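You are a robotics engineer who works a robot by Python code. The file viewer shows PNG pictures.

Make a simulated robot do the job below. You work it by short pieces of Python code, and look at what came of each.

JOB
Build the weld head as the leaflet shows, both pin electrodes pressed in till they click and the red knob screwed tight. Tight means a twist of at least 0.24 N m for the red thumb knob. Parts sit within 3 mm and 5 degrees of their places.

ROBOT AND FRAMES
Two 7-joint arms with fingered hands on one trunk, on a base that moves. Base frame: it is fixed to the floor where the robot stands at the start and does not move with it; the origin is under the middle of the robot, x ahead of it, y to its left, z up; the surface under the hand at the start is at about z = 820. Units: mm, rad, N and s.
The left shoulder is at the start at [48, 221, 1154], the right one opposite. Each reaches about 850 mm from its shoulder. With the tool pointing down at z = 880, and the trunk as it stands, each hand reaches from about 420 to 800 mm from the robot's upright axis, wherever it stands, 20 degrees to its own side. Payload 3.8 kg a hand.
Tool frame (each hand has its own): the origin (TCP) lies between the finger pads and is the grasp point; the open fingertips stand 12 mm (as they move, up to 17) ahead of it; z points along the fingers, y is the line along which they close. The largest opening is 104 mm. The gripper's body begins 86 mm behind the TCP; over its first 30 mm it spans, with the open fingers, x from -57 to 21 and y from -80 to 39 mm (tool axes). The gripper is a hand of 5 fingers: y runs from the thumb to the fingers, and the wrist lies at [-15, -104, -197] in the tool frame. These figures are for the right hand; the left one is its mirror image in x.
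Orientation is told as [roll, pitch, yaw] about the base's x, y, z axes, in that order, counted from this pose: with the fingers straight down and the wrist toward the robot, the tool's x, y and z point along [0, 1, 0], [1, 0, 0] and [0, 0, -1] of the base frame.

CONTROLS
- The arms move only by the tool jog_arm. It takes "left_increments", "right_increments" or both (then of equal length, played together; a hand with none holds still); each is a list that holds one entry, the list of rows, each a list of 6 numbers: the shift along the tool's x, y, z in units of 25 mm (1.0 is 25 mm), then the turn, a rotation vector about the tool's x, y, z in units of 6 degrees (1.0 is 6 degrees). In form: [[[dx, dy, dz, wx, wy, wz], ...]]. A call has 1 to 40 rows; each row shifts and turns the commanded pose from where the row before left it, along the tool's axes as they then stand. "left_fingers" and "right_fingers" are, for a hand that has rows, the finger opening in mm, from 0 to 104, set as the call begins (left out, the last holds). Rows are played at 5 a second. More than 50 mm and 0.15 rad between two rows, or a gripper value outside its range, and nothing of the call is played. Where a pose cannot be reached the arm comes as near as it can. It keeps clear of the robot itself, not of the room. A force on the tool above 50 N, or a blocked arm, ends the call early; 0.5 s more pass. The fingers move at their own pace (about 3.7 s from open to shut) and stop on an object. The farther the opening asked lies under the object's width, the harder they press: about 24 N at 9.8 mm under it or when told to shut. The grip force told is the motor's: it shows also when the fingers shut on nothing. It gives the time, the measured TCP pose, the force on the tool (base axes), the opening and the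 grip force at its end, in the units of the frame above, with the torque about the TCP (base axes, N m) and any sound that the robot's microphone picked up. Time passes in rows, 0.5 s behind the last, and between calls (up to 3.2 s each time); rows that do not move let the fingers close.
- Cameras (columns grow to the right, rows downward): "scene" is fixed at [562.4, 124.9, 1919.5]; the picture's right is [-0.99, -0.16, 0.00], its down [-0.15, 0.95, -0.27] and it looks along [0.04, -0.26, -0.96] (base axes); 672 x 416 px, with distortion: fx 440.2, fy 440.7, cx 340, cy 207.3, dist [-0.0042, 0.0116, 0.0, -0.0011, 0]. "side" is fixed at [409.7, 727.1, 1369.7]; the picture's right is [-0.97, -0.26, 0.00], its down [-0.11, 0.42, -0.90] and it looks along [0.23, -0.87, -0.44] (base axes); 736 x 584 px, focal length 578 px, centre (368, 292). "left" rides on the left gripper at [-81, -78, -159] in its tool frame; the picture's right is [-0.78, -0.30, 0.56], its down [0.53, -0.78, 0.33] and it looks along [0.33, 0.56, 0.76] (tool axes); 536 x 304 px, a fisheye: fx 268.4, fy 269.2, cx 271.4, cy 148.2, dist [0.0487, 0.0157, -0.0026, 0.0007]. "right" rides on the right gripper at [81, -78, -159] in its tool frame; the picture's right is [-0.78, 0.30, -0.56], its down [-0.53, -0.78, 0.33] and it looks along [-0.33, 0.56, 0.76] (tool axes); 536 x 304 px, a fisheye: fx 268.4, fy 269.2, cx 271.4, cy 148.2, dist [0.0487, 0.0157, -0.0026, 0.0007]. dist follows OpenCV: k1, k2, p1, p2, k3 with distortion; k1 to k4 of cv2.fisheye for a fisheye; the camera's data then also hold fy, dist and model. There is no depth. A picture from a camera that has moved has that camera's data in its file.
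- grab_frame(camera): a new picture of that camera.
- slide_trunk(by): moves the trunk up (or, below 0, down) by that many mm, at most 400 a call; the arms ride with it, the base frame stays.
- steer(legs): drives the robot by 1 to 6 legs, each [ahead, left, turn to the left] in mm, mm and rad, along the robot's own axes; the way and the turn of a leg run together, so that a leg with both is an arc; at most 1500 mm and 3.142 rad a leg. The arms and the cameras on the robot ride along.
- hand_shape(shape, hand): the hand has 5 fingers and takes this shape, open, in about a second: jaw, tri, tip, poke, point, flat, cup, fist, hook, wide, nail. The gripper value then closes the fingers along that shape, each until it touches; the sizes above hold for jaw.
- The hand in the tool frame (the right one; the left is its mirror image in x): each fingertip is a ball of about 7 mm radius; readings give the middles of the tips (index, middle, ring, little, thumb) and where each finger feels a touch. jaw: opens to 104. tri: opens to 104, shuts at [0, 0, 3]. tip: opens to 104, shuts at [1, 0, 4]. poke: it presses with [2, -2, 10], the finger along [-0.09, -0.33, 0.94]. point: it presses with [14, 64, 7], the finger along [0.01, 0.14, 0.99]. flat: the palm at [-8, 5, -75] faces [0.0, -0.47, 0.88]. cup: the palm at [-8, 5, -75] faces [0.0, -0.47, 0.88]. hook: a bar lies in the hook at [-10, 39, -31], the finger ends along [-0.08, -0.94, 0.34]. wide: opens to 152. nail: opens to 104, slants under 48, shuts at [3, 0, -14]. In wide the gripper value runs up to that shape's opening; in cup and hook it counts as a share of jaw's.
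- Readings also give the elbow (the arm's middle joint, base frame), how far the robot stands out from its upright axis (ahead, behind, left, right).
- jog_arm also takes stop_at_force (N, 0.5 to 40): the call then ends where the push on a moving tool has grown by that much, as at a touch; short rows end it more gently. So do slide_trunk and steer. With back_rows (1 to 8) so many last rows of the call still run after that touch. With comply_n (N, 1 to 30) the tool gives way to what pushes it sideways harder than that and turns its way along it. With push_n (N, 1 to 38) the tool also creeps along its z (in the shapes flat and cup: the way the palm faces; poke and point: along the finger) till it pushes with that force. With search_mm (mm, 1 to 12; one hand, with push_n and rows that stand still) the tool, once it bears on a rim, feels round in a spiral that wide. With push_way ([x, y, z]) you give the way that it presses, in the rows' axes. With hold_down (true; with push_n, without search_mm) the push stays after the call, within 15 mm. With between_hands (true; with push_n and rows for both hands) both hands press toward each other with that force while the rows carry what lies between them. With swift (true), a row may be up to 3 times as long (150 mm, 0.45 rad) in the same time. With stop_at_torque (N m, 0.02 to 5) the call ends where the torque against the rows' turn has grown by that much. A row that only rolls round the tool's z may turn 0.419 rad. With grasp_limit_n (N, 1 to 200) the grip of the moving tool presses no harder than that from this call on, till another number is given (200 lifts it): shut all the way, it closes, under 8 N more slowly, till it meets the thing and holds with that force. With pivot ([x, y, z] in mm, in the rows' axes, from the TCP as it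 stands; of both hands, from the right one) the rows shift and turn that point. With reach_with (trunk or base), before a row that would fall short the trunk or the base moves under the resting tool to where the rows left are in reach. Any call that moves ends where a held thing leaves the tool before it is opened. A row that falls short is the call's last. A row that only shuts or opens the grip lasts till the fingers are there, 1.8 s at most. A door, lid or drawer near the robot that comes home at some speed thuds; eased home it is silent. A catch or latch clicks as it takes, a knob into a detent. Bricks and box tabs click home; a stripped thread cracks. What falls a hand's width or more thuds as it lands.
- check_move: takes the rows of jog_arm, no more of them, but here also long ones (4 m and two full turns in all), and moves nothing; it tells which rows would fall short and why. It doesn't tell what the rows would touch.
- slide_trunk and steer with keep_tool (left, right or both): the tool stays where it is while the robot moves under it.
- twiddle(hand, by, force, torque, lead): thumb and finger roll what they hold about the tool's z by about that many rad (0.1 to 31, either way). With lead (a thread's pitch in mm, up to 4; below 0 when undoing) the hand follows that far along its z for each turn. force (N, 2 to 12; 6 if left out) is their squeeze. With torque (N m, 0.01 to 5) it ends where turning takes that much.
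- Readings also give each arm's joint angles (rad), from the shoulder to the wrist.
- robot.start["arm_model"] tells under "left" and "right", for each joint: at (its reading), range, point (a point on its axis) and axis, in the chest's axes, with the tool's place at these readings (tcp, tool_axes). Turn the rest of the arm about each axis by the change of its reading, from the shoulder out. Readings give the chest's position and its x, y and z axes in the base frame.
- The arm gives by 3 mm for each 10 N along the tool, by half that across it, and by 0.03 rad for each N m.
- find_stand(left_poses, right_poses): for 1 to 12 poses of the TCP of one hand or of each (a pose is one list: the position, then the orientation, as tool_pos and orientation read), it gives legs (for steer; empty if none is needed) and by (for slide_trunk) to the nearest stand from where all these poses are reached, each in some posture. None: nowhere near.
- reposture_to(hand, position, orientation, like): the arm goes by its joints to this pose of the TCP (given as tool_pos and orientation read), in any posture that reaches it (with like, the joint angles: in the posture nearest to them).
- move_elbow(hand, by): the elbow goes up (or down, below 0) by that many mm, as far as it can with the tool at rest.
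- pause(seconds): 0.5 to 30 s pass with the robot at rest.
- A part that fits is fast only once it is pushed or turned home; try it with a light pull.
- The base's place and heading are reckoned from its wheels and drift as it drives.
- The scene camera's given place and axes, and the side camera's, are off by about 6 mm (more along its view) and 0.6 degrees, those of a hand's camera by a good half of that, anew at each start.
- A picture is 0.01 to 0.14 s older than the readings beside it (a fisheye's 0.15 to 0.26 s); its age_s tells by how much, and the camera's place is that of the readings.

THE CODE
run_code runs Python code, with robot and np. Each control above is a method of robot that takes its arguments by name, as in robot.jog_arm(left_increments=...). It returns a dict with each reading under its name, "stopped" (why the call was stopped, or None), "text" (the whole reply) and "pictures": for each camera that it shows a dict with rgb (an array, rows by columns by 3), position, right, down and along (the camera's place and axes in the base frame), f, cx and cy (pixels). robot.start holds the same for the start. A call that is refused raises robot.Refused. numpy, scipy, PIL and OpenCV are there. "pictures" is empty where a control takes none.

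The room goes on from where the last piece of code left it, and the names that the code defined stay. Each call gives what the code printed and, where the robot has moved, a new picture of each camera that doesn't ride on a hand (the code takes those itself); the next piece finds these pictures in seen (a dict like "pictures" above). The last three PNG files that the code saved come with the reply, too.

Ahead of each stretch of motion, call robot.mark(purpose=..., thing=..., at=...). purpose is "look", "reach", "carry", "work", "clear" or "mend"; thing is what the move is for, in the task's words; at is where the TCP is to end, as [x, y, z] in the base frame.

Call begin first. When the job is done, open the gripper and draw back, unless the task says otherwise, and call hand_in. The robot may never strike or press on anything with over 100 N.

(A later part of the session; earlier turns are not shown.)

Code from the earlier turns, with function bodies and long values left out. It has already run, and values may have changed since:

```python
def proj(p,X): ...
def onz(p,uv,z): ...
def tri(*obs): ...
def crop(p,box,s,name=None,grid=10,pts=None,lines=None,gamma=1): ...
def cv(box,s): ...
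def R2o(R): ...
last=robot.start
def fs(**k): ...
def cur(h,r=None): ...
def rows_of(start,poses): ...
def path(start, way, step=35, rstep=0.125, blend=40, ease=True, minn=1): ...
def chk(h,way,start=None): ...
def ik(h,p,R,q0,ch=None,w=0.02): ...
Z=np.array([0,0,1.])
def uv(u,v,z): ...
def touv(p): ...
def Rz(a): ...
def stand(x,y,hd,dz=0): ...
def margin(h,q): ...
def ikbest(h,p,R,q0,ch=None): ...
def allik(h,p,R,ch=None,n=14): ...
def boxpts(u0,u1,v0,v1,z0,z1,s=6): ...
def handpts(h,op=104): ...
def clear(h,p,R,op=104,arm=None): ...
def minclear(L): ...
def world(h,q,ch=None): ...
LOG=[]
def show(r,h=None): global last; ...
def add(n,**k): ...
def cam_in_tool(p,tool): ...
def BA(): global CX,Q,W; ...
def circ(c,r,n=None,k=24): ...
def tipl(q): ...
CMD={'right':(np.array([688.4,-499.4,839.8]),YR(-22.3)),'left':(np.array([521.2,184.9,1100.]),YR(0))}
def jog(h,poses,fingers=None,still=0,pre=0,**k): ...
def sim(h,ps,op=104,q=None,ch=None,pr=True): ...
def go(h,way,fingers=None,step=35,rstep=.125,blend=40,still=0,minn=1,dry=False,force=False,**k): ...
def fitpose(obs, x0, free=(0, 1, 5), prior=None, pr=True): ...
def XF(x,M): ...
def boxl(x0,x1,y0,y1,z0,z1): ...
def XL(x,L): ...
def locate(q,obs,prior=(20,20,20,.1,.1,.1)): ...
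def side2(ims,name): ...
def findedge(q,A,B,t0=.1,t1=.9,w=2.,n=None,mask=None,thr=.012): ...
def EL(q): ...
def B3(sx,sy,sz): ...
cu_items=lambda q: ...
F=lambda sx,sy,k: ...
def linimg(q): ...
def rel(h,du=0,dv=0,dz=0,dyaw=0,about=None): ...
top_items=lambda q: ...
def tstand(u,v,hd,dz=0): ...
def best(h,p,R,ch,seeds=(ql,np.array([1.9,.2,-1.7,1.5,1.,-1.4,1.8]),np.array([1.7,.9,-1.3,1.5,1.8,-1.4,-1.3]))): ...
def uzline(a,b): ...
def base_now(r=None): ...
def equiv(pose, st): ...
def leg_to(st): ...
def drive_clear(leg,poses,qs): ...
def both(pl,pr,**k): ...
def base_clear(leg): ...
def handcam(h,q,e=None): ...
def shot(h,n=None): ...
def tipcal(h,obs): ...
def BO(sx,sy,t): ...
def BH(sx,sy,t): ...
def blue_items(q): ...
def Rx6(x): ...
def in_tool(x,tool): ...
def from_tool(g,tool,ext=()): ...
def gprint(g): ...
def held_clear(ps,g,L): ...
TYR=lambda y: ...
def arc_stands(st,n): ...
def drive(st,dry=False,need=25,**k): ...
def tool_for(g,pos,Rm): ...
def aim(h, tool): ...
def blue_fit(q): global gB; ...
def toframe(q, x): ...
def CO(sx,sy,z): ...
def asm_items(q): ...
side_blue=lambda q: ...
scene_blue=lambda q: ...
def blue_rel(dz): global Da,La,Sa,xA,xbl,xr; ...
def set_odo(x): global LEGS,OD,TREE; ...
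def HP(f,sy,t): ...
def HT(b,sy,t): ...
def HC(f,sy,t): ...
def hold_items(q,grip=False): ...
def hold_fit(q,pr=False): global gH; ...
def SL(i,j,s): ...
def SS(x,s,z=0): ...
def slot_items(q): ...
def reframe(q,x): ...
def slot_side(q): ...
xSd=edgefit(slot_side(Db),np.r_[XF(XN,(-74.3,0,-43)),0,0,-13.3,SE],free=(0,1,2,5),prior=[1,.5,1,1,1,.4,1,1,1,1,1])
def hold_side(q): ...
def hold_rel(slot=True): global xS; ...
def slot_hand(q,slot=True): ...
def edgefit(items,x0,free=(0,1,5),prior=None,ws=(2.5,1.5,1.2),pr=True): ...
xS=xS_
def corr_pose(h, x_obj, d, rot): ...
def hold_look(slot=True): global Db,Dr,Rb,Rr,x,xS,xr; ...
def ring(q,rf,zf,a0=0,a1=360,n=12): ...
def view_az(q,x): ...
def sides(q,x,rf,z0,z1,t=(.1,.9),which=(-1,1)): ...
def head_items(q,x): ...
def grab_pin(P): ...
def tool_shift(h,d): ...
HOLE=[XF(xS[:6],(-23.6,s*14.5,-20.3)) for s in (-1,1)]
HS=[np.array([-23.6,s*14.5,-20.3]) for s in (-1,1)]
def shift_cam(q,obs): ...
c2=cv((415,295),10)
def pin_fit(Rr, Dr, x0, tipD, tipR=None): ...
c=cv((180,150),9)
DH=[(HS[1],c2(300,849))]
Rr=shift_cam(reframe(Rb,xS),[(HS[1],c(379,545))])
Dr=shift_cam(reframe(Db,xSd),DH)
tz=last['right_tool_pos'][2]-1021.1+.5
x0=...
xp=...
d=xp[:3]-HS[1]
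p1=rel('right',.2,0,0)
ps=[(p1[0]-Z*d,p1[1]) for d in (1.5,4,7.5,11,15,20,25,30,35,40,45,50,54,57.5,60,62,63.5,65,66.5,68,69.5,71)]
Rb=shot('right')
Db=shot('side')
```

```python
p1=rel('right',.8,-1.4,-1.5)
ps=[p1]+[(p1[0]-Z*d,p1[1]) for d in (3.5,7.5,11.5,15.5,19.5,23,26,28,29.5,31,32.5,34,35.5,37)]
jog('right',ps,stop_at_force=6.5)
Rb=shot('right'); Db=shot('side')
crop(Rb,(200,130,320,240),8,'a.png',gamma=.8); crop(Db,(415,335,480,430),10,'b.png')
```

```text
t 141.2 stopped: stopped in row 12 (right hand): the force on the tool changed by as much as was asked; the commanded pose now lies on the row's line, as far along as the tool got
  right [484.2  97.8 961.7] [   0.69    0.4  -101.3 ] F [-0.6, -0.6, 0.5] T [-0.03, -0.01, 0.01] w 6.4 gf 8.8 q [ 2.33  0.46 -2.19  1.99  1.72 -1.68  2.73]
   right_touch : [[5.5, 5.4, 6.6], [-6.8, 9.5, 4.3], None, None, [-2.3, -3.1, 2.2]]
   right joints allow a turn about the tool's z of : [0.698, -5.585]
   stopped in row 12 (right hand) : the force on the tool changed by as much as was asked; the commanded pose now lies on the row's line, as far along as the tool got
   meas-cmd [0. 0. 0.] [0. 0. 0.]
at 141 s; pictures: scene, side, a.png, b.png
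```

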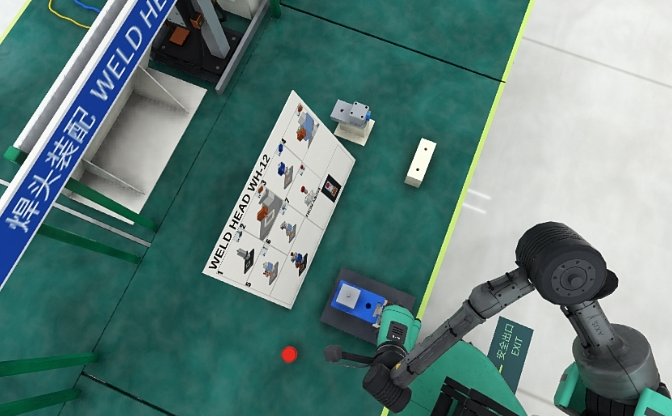

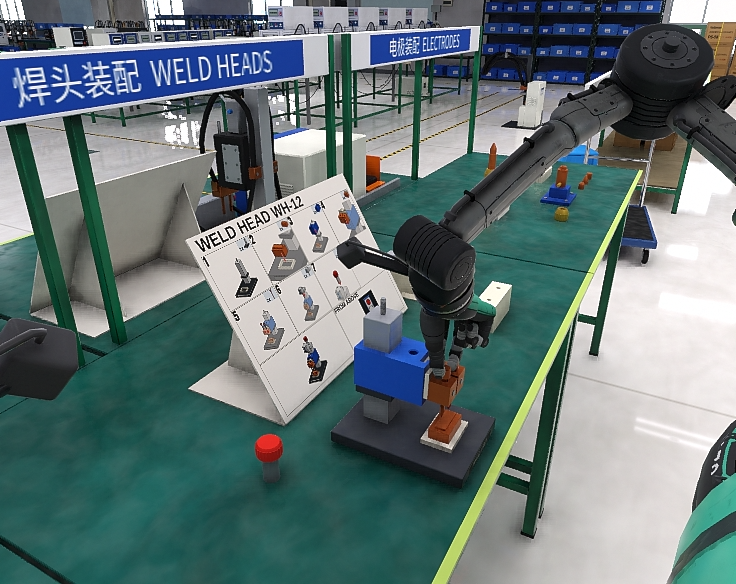

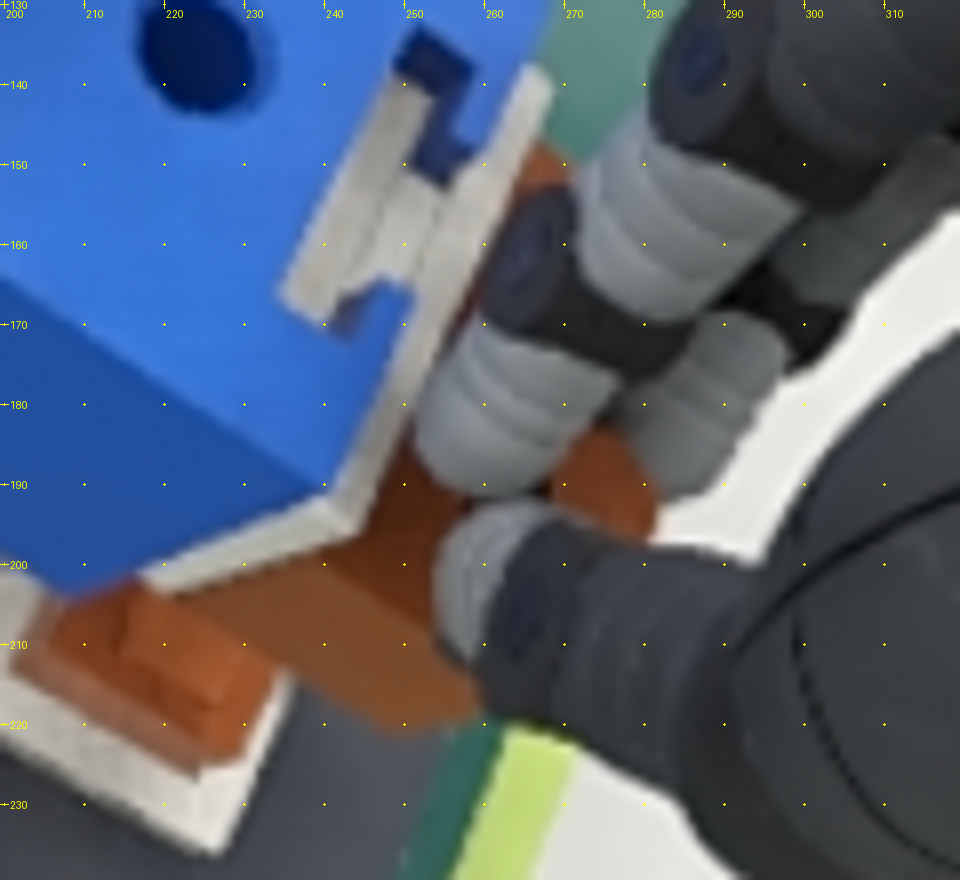

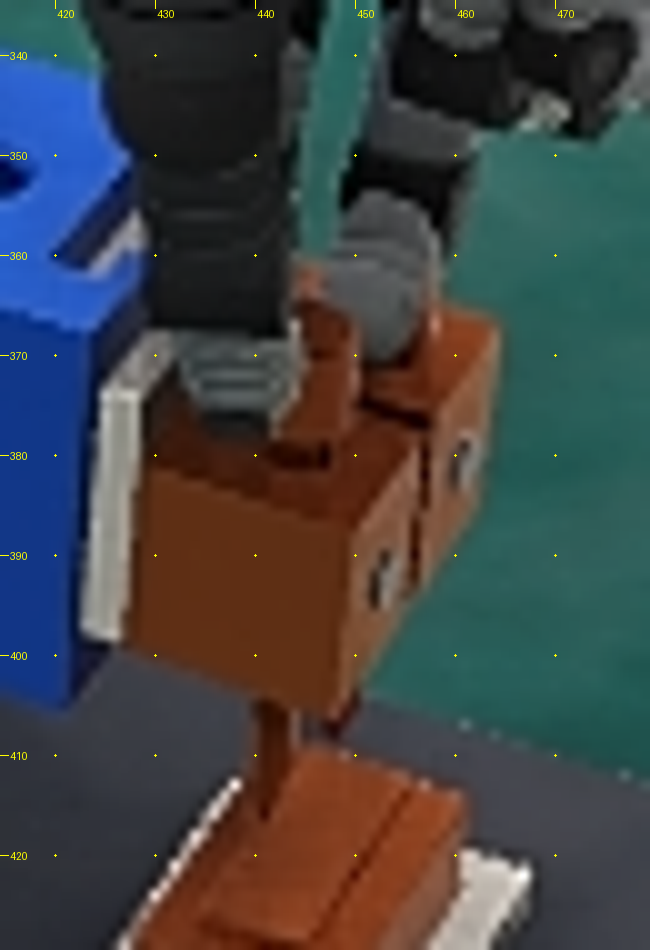

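```python
import inspect
qr=shot('right'); qs=shot('side')
print(proj(qr,[cur('right')[0]]),proj(qs,[cur('right')[0]]))
u=proj(qr,[cur('right')[0]])[0].astype(int)
crop(qr,(u[0]-60,u[1]-45,u[0]+60,u[1]+55),8,'a.png',grid=0,gamma=.8)
u=proj(qs,[cur('right')[0]])[0].astype(int)
crop(qs,(u[0]-60,u[1]-45,u[0]+60,u[1]+75),8,'b.png',grid=0,gamma=.8)
for r in LOG[-12:]:
    print(r['time_s'],r['right_tool_pos'],r['right_wrist_force'],r['right_grip_width'],r.get('right_touch'),r['right_fingertips'][0],r['right_fingertips'][4],r['stopped'],r.get('heard'))
```

```text
[[269.79 192.59]] [[437.18 364.17]]
112.9 [473.7, 70.5, 1030.4] [0.4, -0.1, -0.8] 5.8 [[4.1, 6.7, 2.9], [-7.0, 9.6, 4.9], None, None, [-0.6, -2.4, 1.9]] [9.4, 6.3, 3.2] [1.1, -7.1, 1.7] None None
114.3 [476.7, 69.8, 1021.1] [-0.2, -0.2, -0.3] 4.2 [[3.5, 5.6, 4.2], [-5.9, 9.7, 4.3], None, None, [-1.7, -3.0, 3.2]] [9.4, 5.5, 3.9] [-1.2, -9.3, 3.0] None None
117.2 [476.7, 72.8, 984.8] [-1.3, -0.1, -1.2] 4.9 [[3.9, 7.0, 4.4], [-6.7, 7.9, 3.8], None, None, [-2.1, -2.7, 2.9]] [9.5, 7.0, 4.8] [-1.2, -9.3, 3.0] stopped in row 12 (right hand): the force on the tool changed by as much as was asked; the commanded pose now lies on the row's line, as far along as the tool got None
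120.5 [475.4, 71.4, 954.0] [0.4, -1.2, 0.6] 5.9 [[7.4, 6.5, 2.9], [-6.5, 10.0, 4.6], None, None, [-0.9, -3.0, 3.2]] [8.1, 7.6, 3.6] [-0.3, -8.7, 2.9] stopped in row 13 (right hand): the force on the tool changed by as much as was asked; the commanded pose now lies on the row's line, as far along as the tool got snap
121.5 [476.7, 71.0, 956.7] [-0.6, -1.5, -3.3] 5.8 [[6.3, 7.3, 2.8], [-6.3, 9.3, 4.1], None, None, [-0.7, -2.7, 3.4]] [8.1, 7.6, 3.6] [-0.3, -8.7, 2.9] None None
122.6 [476.3, 71.6, 956.5] [-1.5, 0.9, 1.6] 26.8 [[14.0, 18.9, 5.8], None, None, None, None] [8.8, 19.0, 2.4] [0.1, -19.3, 2.9] None None
126.9 [430.5, -341.3, 900.7] [0.5, -0.5, 0.6] 29.4 None [8.8, 21.1, 4.5] [-0.5, -22.4, 3.0] None None
128.8 [432.3, -340.1, 904.1] [-0.1, 0.0, 0.2] 7.1 [[2.9, 4.9, 3.7], [-5.9, 10.1, 4.0], None, None, [-1.5, -2.1, 1.9]] [8.5, 5.7, 2.8] [0.0, -7.6, 2.1] None None
134.6 [482.3, 96.8, 1029.8] [0.1, 0.6, 0.6] 5.8 [[3.0, 5.4, 2.7], [-6.1, 10.3, 3.9], None, None, [-2.6, -2.1, 3.4]] [8.3, 4.8, 2.5] [0.2, -9.0, 2.6] None None
135.7 [483.4, 99.9, 1022.6] [-0.7, -0.3, -0.5] 5.4 [[3.0, 5.3, 2.9], [-6.2, 10.2, 3.7], None, None, [-1.8, -2.6, 2.3]] [8.3, 4.8, 2.5] [0.2, -9.0, 2.6] None None
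138.4 [481.4, 100.9, 989.9] [0.5, -1.5, -2.3] 4.6 [[2.9, 4.6, 4.0], [-7.4, 10.7, 4.3], None, None, [-2.7, -2.7, 3.5]] [8.6, 5.1, 4.3] [0.1, -7.9, 2.3] stopped in row 11 (right hand): the force on the tool changed by as much as was asked; the commanded pose now lies on the row's line, as far along as the tool got None
141.2 [484.2, 97.8, 961.7] [-0.6, -0.6, 0.5] 6.4 [[5.5, 5.4, 6.6], [-6.8, 9.5, 4.3], None, None, [-2.3, -3.1, 2.2]] [8.5, 5.8, 2.5] [0.1, -7.9, 2.3] stopped in row 12 (right hand): the force on the tool changed by as much as was asked; the commanded pose now lies on the row's line, as far along as the tool got None
at 141 s; pictures: a.png, b.png
```

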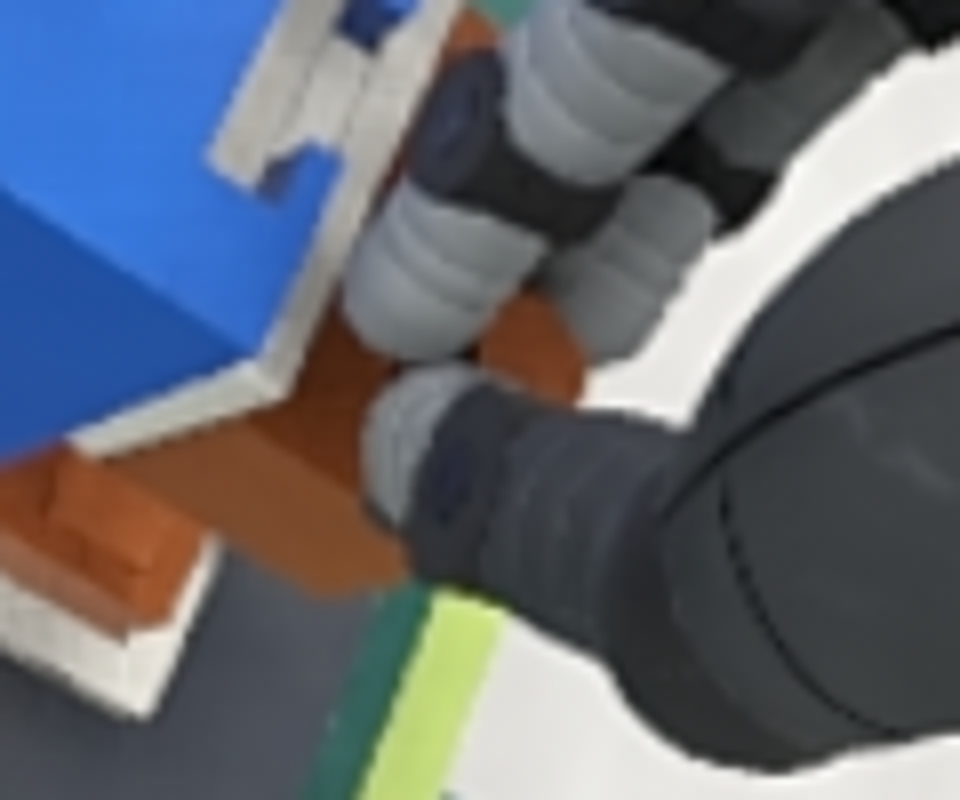

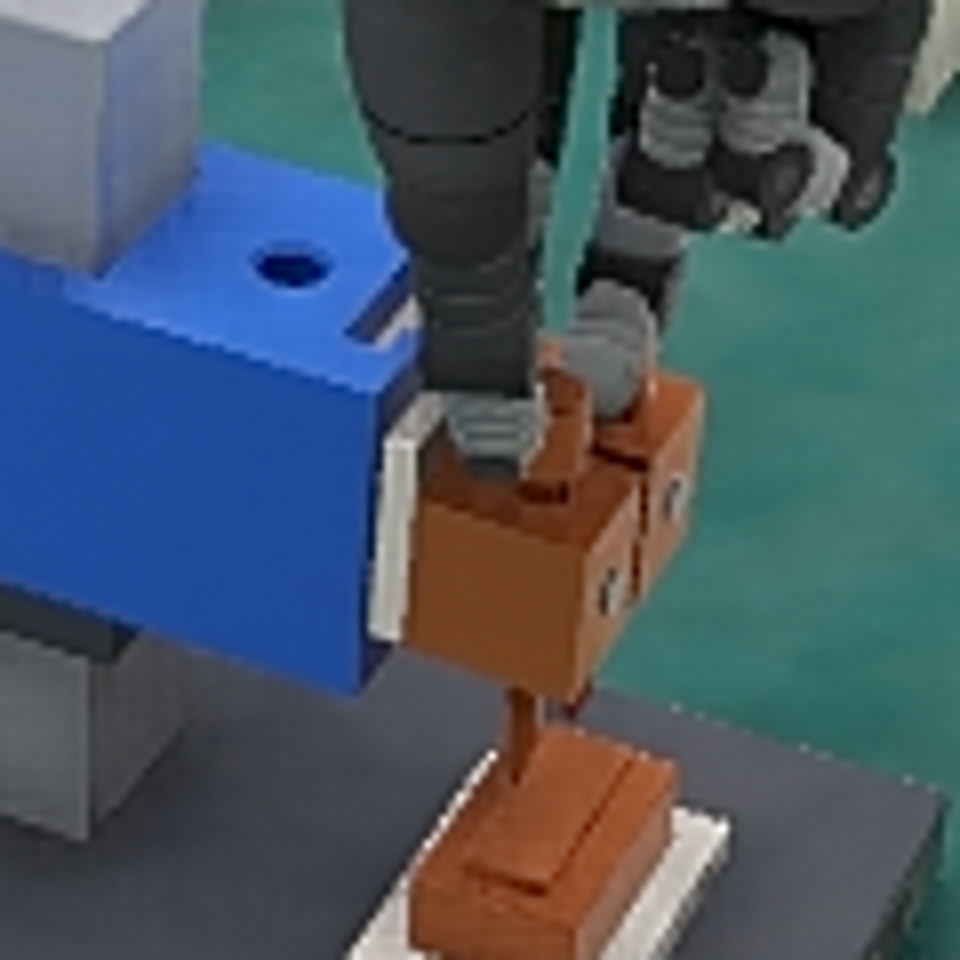

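```python
p,R=cur('right'); pc=p+R@np.array([-3.2,3.5,0])
ps=[rel('right',dyaw=-a,about=pc) for a in (7,14,21,28)]
ps+=[rel('right',dz=-d,dyaw=-28,about=pc) for d in (1.5,3,4.5,6,7,8)]
print(robot.check_move(right_increments=[rows_of(CMD['right'],ps)])['text'].split('\n')[0]); sim('right',ps,8)
robot.mark(purpose='work',thing='pin electrode',at=[float(x) for x in ps[-1][0]])
r=jog('right',ps,stop_at_force=9)
print(r.get('right_touch'),r['right_fingertips'])
qs=shot('side'); u=proj(qs,[cur('right')[0]])[0].astype(int)
crop(qs,(u[0]-60,u[1]-45,u[0]+60,u[1]+75),8,'b.png',grid=0,gamma=.8)
```

```text
every row is in reach
sim 10 rows {'leaflet': 213, 'column': 53, 'cyl': 422, 'pins': 314, 'knob': 182, 'sign': 448, 'blue': 7, 'holder': -7, 'table': 116} err 0.1 q [ 2.35  0.33 -2.32  1.78  2.04 -1.66  3.  ]
t 143.7 stopped: None
  right [485.3  96.7 957. ] [   0.74    0.11 -129.09] F [-2.3, -0.1, 2.3] T [0.0, 0.04, 0.01] w 6.1 gf 8.9 q [ 2.33  0.34 -2.29  1.78  2.02 -1.69  3.01]
   right_touch : [[11.3, 3.0, 5.9], [-6.3, 11.6, 4.1], None, None, [-2.0, -2.2, 2.3]]
   right joints allow a turn about the tool's z of : [0.175, -5.934]
   meas-cmd [0.23 1.02 3.3 ] [-0.26  0.14  0.21]
[[11.3, 3.0, 5.9], [-6.3, 11.6, 4.1], None, None, [-2.0, -2.2, 2.3]] [[8.9, 4.8, 2.9], [-10.6, 14.7, 4.4], [-25.6, -3.9, -65.7], [-36.6, -5.6, -70.1], [0.1, -7.9, 2.3]]
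at 144 s; pictures: scene, side, b.png
```

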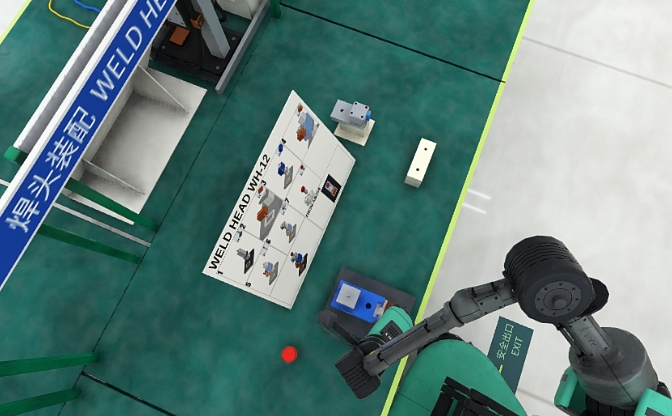

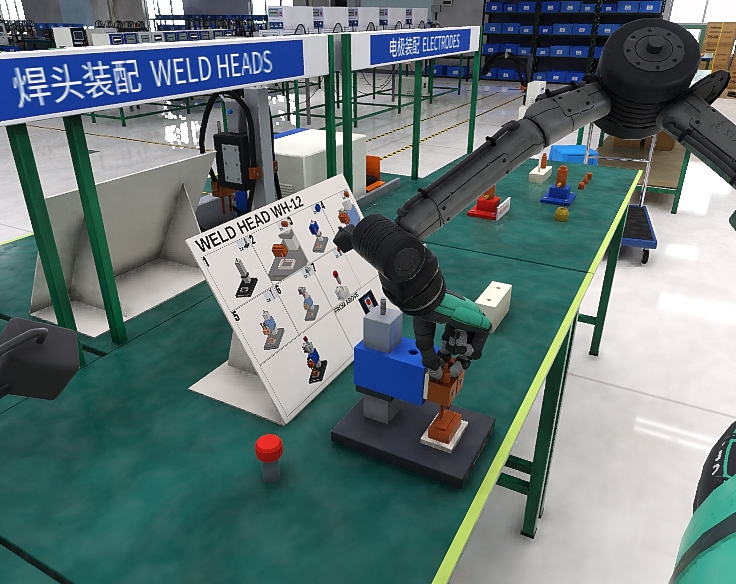

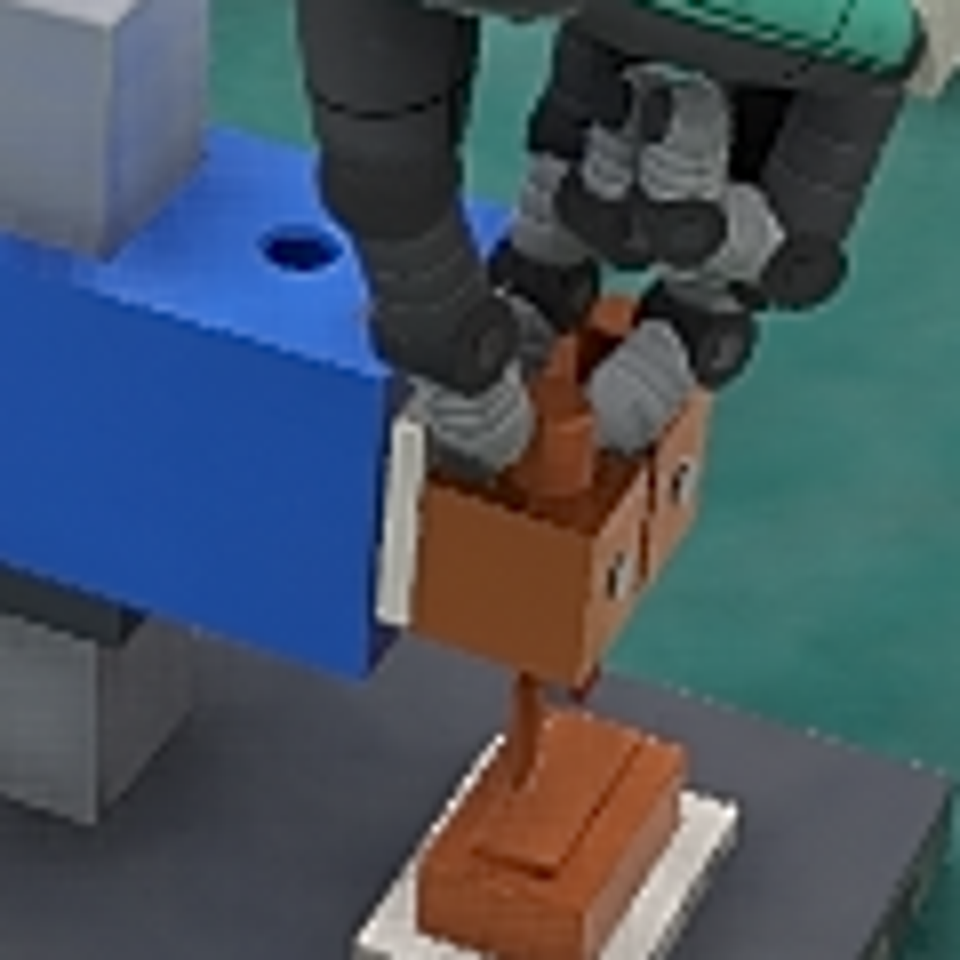

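```python
ps=[rel('right',du=-min(1.2,.6*(i+1)),dz=-d) for i,d in enumerate((.8,1.6,2.4,3.2,4))]
robot.mark(purpose='work',thing='pin electrode',at=[float(x) for x in ps[-1][0]])
r=jog('right',ps,stop_at_force=8)
print(r.get('right_touch'),r['right_fingertips']); print([l for l in r['text'].split('\n') if 'heard' in l])
qs=shot('side'); u=proj(qs,[cur('right')[0]])[0].astype(int)
crop(qs,(u[0]-60,u[1]-45,u[0]+60,u[1]+75),8,'b.png',grid=0,gamma=.8)
```

```text
t 144.9 stopped: None
  right [485.4  97.  953.6] [   0.86    0.11 -129.09] F [0.6, -2.7, 10.2] T [-0.02, 0.05, 0.04] w 7.0 gf 9.2 q [ 2.33  0.33 -2.31  1.78  2.03 -1.67  3.01]
   right_touch : [[7.9, 2.7, 3.1], [-7.2, 11.1, 2.8], None, None, [-2.4, -2.3, 1.8]]
   right joints allow a turn about the tool's z of : [0.175, -5.934]
   heard : snap
   meas-cmd [1.5  1.05 3.9 ] [-0.33  0.05  0.21]
[[7.9, 2.7, 3.1], [-7.2, 11.1, 2.8], None, None, [-2.4, -2.3, 1.8]] [[8.9, 4.8, 2.9], [-9.6, 13.7, 3.5], [-25.6, -3.9, -65.7], [-36.6, -5.6, -70.1], [0.1, -7.0, 1.7]]
['heard: snap']
at 145 s; pictures: scene, side, b.png
```

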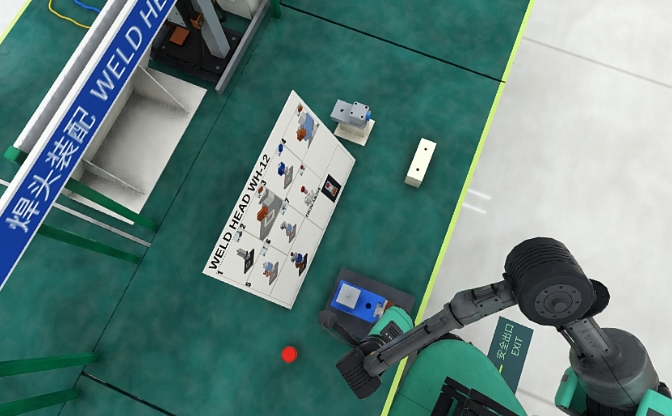

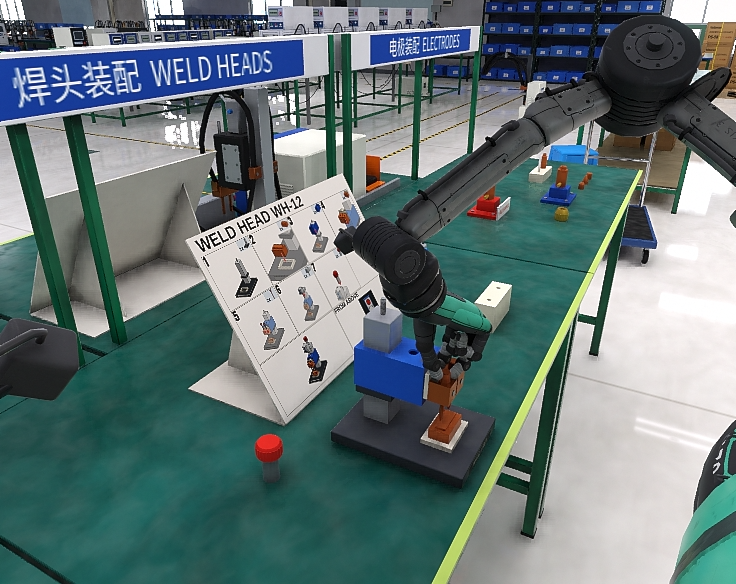

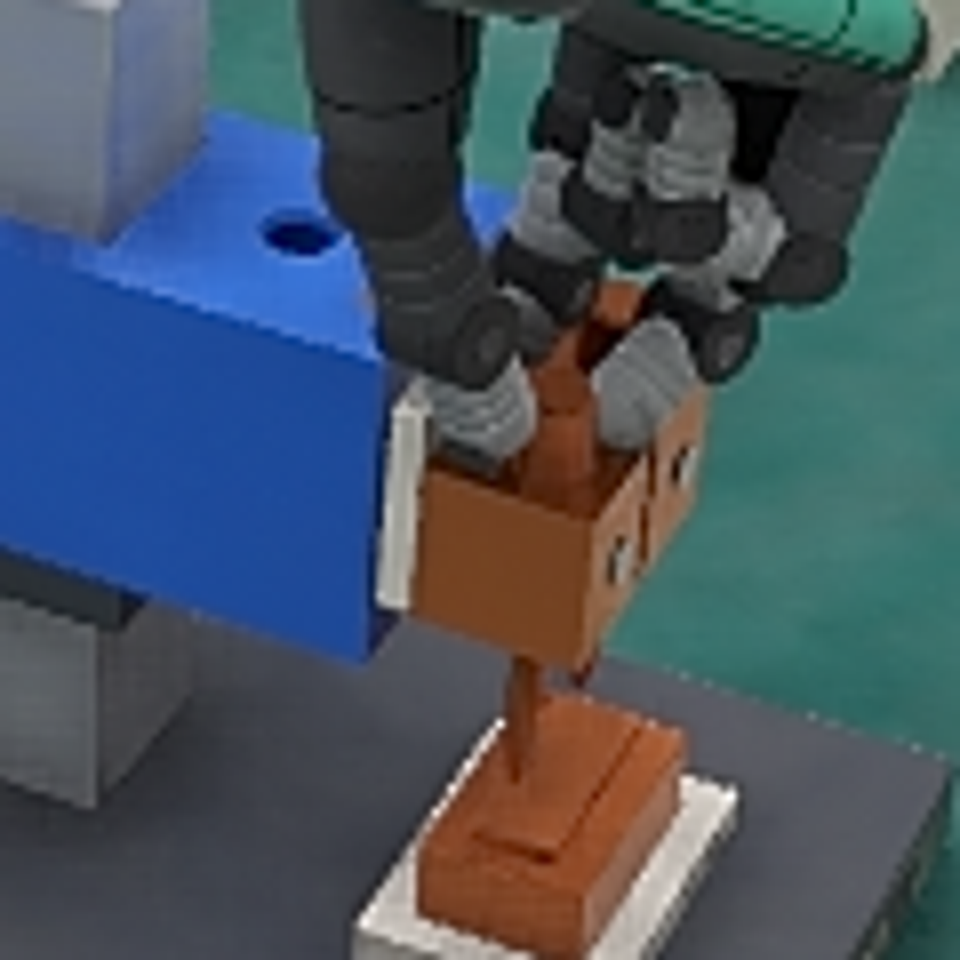

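```python
ps=[rel('right',du=.3*(i+1),dz=d) for i,d in enumerate((2,4,5.5))]
robot.mark(purpose='work',thing='pin electrode',at=[float(x) for x in ps[-1][0]])
r=jog('right',ps,still=2)
print(r['text'])
qs=shot('side'); u=proj(qs,[cur('right')[0]])[0].astype(int)
crop(qs,(u[0]-60,u[1]-45,u[0]+60,u[1]+75),8,'b.png',grid=0,gamma=.8)
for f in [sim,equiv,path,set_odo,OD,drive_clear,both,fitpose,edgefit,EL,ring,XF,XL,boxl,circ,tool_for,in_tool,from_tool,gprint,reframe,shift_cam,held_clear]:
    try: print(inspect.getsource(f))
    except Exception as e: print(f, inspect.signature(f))
```

```text
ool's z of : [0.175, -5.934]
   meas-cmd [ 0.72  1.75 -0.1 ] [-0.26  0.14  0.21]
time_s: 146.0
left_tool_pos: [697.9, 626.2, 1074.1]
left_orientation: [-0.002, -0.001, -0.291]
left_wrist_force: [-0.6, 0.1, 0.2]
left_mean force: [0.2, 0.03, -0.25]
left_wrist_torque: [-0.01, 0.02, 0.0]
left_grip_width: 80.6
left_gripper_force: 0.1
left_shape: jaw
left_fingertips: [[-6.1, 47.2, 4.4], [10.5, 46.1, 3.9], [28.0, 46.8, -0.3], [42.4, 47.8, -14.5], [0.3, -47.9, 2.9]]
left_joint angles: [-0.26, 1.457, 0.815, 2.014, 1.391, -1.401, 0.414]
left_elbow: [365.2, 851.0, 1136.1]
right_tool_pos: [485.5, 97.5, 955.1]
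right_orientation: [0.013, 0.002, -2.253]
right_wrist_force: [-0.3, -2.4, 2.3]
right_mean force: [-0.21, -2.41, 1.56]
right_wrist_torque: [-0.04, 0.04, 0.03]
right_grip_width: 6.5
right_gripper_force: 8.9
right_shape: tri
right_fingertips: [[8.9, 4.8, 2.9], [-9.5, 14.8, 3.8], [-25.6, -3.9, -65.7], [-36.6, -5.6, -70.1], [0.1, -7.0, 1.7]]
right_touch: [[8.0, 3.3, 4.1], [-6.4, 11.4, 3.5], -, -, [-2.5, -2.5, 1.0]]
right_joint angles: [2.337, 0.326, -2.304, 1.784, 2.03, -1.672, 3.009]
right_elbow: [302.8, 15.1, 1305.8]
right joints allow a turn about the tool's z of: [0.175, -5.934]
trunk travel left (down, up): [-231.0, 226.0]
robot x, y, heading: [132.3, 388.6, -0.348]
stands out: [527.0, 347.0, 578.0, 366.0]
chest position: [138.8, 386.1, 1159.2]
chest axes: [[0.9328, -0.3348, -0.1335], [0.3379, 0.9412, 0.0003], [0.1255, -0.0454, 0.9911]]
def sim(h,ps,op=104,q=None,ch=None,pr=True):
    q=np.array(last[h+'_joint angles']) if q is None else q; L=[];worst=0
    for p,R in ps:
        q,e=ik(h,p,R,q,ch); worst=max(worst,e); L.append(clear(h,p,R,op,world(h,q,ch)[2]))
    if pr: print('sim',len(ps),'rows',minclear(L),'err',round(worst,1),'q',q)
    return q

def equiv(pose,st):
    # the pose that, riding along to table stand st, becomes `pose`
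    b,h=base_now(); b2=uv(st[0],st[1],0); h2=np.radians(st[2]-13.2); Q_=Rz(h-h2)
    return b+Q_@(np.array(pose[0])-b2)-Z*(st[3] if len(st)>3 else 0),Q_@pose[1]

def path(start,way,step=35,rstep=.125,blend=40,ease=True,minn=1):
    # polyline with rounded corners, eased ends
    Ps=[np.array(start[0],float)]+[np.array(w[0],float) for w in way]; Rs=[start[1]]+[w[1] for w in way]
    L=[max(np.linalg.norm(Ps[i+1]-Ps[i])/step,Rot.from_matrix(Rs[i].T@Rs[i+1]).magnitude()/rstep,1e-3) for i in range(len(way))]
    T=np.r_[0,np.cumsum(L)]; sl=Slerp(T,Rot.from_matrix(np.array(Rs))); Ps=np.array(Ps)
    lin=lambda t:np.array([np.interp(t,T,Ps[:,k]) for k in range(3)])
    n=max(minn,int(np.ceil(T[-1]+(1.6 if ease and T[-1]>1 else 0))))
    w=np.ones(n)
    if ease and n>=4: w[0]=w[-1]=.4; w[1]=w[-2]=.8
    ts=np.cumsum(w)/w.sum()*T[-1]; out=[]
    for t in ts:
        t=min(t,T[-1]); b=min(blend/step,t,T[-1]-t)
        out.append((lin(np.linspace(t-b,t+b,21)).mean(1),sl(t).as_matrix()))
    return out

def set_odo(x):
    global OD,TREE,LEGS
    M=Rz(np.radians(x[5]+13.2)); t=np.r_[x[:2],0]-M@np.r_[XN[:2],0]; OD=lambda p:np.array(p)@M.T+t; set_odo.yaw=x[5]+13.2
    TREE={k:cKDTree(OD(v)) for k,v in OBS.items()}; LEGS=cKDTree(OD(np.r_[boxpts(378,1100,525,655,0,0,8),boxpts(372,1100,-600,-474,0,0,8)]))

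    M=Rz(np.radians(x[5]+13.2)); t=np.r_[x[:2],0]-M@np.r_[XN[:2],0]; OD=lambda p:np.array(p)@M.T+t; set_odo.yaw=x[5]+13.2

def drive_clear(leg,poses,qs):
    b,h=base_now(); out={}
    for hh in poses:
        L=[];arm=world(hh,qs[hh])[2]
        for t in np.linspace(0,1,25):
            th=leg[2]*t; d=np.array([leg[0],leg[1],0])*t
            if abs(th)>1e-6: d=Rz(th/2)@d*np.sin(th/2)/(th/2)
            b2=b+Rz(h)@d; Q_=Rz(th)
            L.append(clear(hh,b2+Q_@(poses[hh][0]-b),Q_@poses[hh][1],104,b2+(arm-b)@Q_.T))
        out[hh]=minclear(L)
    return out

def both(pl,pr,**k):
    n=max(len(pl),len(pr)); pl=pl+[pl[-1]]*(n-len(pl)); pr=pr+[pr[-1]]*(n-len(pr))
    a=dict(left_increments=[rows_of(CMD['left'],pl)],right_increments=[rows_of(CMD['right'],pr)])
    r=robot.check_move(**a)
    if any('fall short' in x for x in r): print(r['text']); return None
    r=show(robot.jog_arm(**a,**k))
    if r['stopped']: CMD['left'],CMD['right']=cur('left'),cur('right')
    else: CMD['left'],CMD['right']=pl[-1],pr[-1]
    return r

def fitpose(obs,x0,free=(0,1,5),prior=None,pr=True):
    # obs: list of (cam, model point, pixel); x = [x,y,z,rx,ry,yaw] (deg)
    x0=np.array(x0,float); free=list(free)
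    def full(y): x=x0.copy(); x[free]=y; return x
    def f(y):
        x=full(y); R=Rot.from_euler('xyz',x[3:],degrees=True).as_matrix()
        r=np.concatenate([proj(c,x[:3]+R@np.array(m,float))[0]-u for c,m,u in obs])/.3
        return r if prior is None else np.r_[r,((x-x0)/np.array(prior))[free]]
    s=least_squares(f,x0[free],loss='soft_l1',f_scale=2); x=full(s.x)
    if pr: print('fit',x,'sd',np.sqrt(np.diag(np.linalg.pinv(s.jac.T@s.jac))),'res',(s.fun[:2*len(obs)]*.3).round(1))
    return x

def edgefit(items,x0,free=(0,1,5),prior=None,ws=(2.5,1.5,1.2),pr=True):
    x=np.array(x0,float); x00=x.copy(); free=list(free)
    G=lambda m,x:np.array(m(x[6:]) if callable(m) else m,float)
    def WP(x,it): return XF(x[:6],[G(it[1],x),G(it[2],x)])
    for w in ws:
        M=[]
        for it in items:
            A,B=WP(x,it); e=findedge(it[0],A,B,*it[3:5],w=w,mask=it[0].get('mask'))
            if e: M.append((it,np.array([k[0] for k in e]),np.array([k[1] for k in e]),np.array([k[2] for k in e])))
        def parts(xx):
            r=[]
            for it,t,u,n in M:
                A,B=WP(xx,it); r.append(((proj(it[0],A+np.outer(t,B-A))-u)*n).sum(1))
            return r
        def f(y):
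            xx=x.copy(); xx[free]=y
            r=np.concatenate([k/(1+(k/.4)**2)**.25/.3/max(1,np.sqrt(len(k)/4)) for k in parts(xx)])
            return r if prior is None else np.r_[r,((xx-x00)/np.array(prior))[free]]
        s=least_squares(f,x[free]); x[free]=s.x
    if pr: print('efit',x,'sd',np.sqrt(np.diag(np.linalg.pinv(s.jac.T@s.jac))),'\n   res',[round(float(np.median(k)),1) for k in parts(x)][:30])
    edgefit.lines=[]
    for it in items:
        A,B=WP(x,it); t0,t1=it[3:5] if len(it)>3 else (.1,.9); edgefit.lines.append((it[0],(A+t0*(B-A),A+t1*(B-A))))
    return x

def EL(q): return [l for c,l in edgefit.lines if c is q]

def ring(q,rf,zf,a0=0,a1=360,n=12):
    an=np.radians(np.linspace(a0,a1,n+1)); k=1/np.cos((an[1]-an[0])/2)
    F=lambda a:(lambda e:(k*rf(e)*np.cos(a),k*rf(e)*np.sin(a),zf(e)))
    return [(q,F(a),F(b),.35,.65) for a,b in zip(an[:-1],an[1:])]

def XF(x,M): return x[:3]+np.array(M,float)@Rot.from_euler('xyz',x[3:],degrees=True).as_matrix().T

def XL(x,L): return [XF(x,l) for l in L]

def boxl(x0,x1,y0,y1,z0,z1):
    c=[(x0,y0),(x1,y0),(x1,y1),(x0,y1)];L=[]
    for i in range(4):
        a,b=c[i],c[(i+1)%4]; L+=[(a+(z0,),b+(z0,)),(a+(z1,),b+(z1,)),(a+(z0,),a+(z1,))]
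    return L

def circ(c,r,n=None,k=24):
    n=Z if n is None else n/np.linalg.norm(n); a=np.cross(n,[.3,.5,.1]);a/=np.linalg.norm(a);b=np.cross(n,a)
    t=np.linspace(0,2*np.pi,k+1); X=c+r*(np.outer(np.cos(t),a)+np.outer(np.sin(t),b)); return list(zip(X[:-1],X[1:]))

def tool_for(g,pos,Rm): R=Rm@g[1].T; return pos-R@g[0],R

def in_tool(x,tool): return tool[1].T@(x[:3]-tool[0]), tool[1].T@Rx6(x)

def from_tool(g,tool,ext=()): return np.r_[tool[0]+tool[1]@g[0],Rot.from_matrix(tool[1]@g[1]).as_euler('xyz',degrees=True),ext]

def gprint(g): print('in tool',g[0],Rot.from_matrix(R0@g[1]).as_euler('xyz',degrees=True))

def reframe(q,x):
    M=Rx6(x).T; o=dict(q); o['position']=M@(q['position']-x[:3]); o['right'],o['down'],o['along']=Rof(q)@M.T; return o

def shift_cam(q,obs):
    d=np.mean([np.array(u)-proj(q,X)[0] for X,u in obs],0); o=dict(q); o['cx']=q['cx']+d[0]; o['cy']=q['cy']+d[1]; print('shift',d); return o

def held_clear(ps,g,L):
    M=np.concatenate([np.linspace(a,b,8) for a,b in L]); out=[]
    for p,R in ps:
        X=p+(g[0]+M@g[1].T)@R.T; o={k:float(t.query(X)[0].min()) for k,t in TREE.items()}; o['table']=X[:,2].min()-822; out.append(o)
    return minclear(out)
at 146 s; pictures: scene, side, b.png
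```

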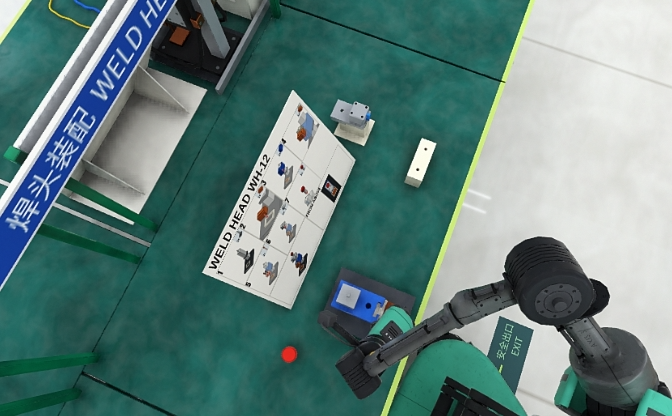

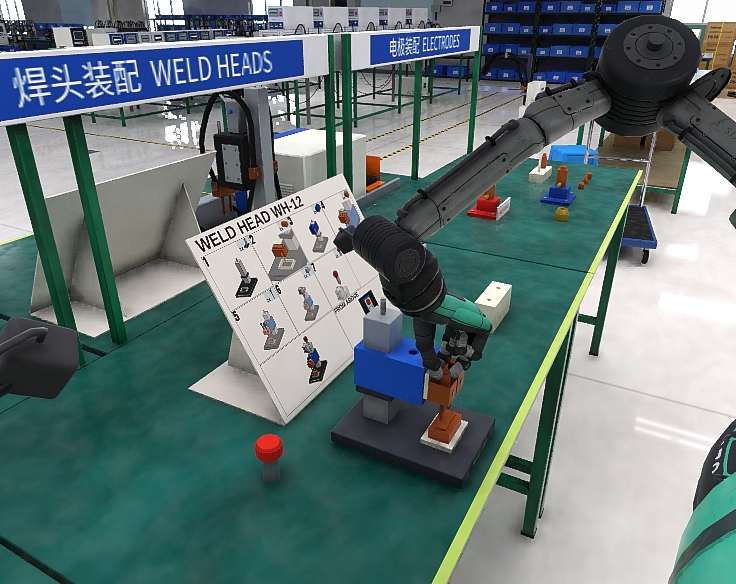

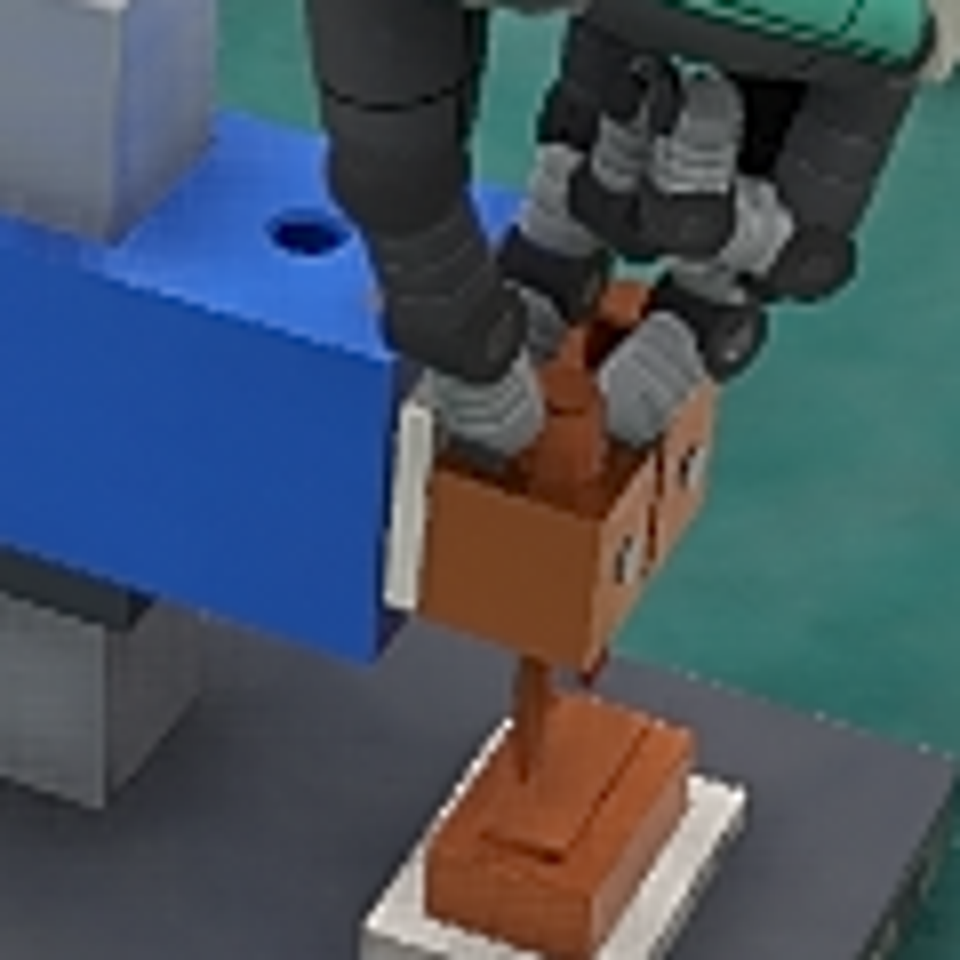

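```python
ps=[rel('right',dz=d) for d in (1.1,2.2)]
robot.mark(purpose='work',thing='pin electrode',at=[float(x) for x in ps[-1][0]])
r=jog('right',ps,still=2)
qs=shot('side'); u=proj(qs,[cur('right')[0]])[0].astype(int)
crop(qs,(u[0]-60,u[1]-45,u[0]+60,u[1]+75),8,'b.png',grid=0,gamma=.8)
# plan
S4=(140,-60,15)
Ppre=(OD(uv(686,-244.7,1000)),TYR(90-0.5))
E=equiv(Ppre,S4); print(touv(E[0]),np.degrees(R2o(E[1])))
p,R=CMD['right']
w1=(p+uv(-2,-1,30),R); w2=(p+uv(-8,-25,65),Rz(np.radians(25))@R); 
w3=((w2[0]+E[0])/2+uv(0,-25,5),Rz(np.radians(105))@R)
ps=path(CMD['right'],[w1,w2,w3,E],35,.135,20)
print(len(ps)); print(robot.check_move(right_increments=[rows_of(CMD['right'],ps)])['text'].split('\n')[0])
q=sim('right',ps[3:],60)
print(drive_clear(leg_to(S4),{'right':E,'left':CMD['left']},{'right':q,'left':np.array(last['left_joint angles'])}),base_clear(leg_to(S4)))
```

```text
t 146.9 stopped: None
  right [485.2  96.9 955.7] [   0.8     0.23 -129.2 ] F [0.5, -2.2, -3.4] T [0.0, 0.0, 0.02] w 6.4 gf 8.6 q [ 2.34  0.33 -2.3   1.78  2.03 -1.67  3.01]
   left_mean force : [-0.03, -0.01, -0.25]
   right_mean force : [0.26, -2.94, -2.09]
   right_touch : [[6.6, 3.9, 4.1], [-7.6, 10.6, 4.6], None, None, [-2.1, -1.3, 1.5]]
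   right joints allow a turn about the tool's z of : [0.175, -5.934]
   meas-cmd [ 0.42  1.15 -1.7 ] [-0.21  0.02  0.1 ]
[ 480.27   28.34 1000.  ] [ 0.    0.   54.56]
27
every row is in reach
sim 24 rows {'leaflet': 197, 'column': 68, 'cyl': 290, 'pins': 177, 'knob': 219, 'sign': 462, 'blue': 44, 'holder': 48, 'table': 163} err 0.0 q [ 2.49  1.23 -2.41  1.62  2.39 -1.18 -1.17]
{'right': {'leaflet': 34, 'column': 79, 'cyl': 56, 'pins': 88, 'knob': 283, 'sign': 260, 'blue': 74, 'holder': 84, 'table': 163}, 'left': {'leaflet': 314, 'column': 257, 'cyl': 633, 'pins': 485, 'knob': 220, 'sign': 434, 'blue': 247, 'holder': 246, 'table': 237}} (96, 27)
at 147 s; pictures: scene, side, b.png
```

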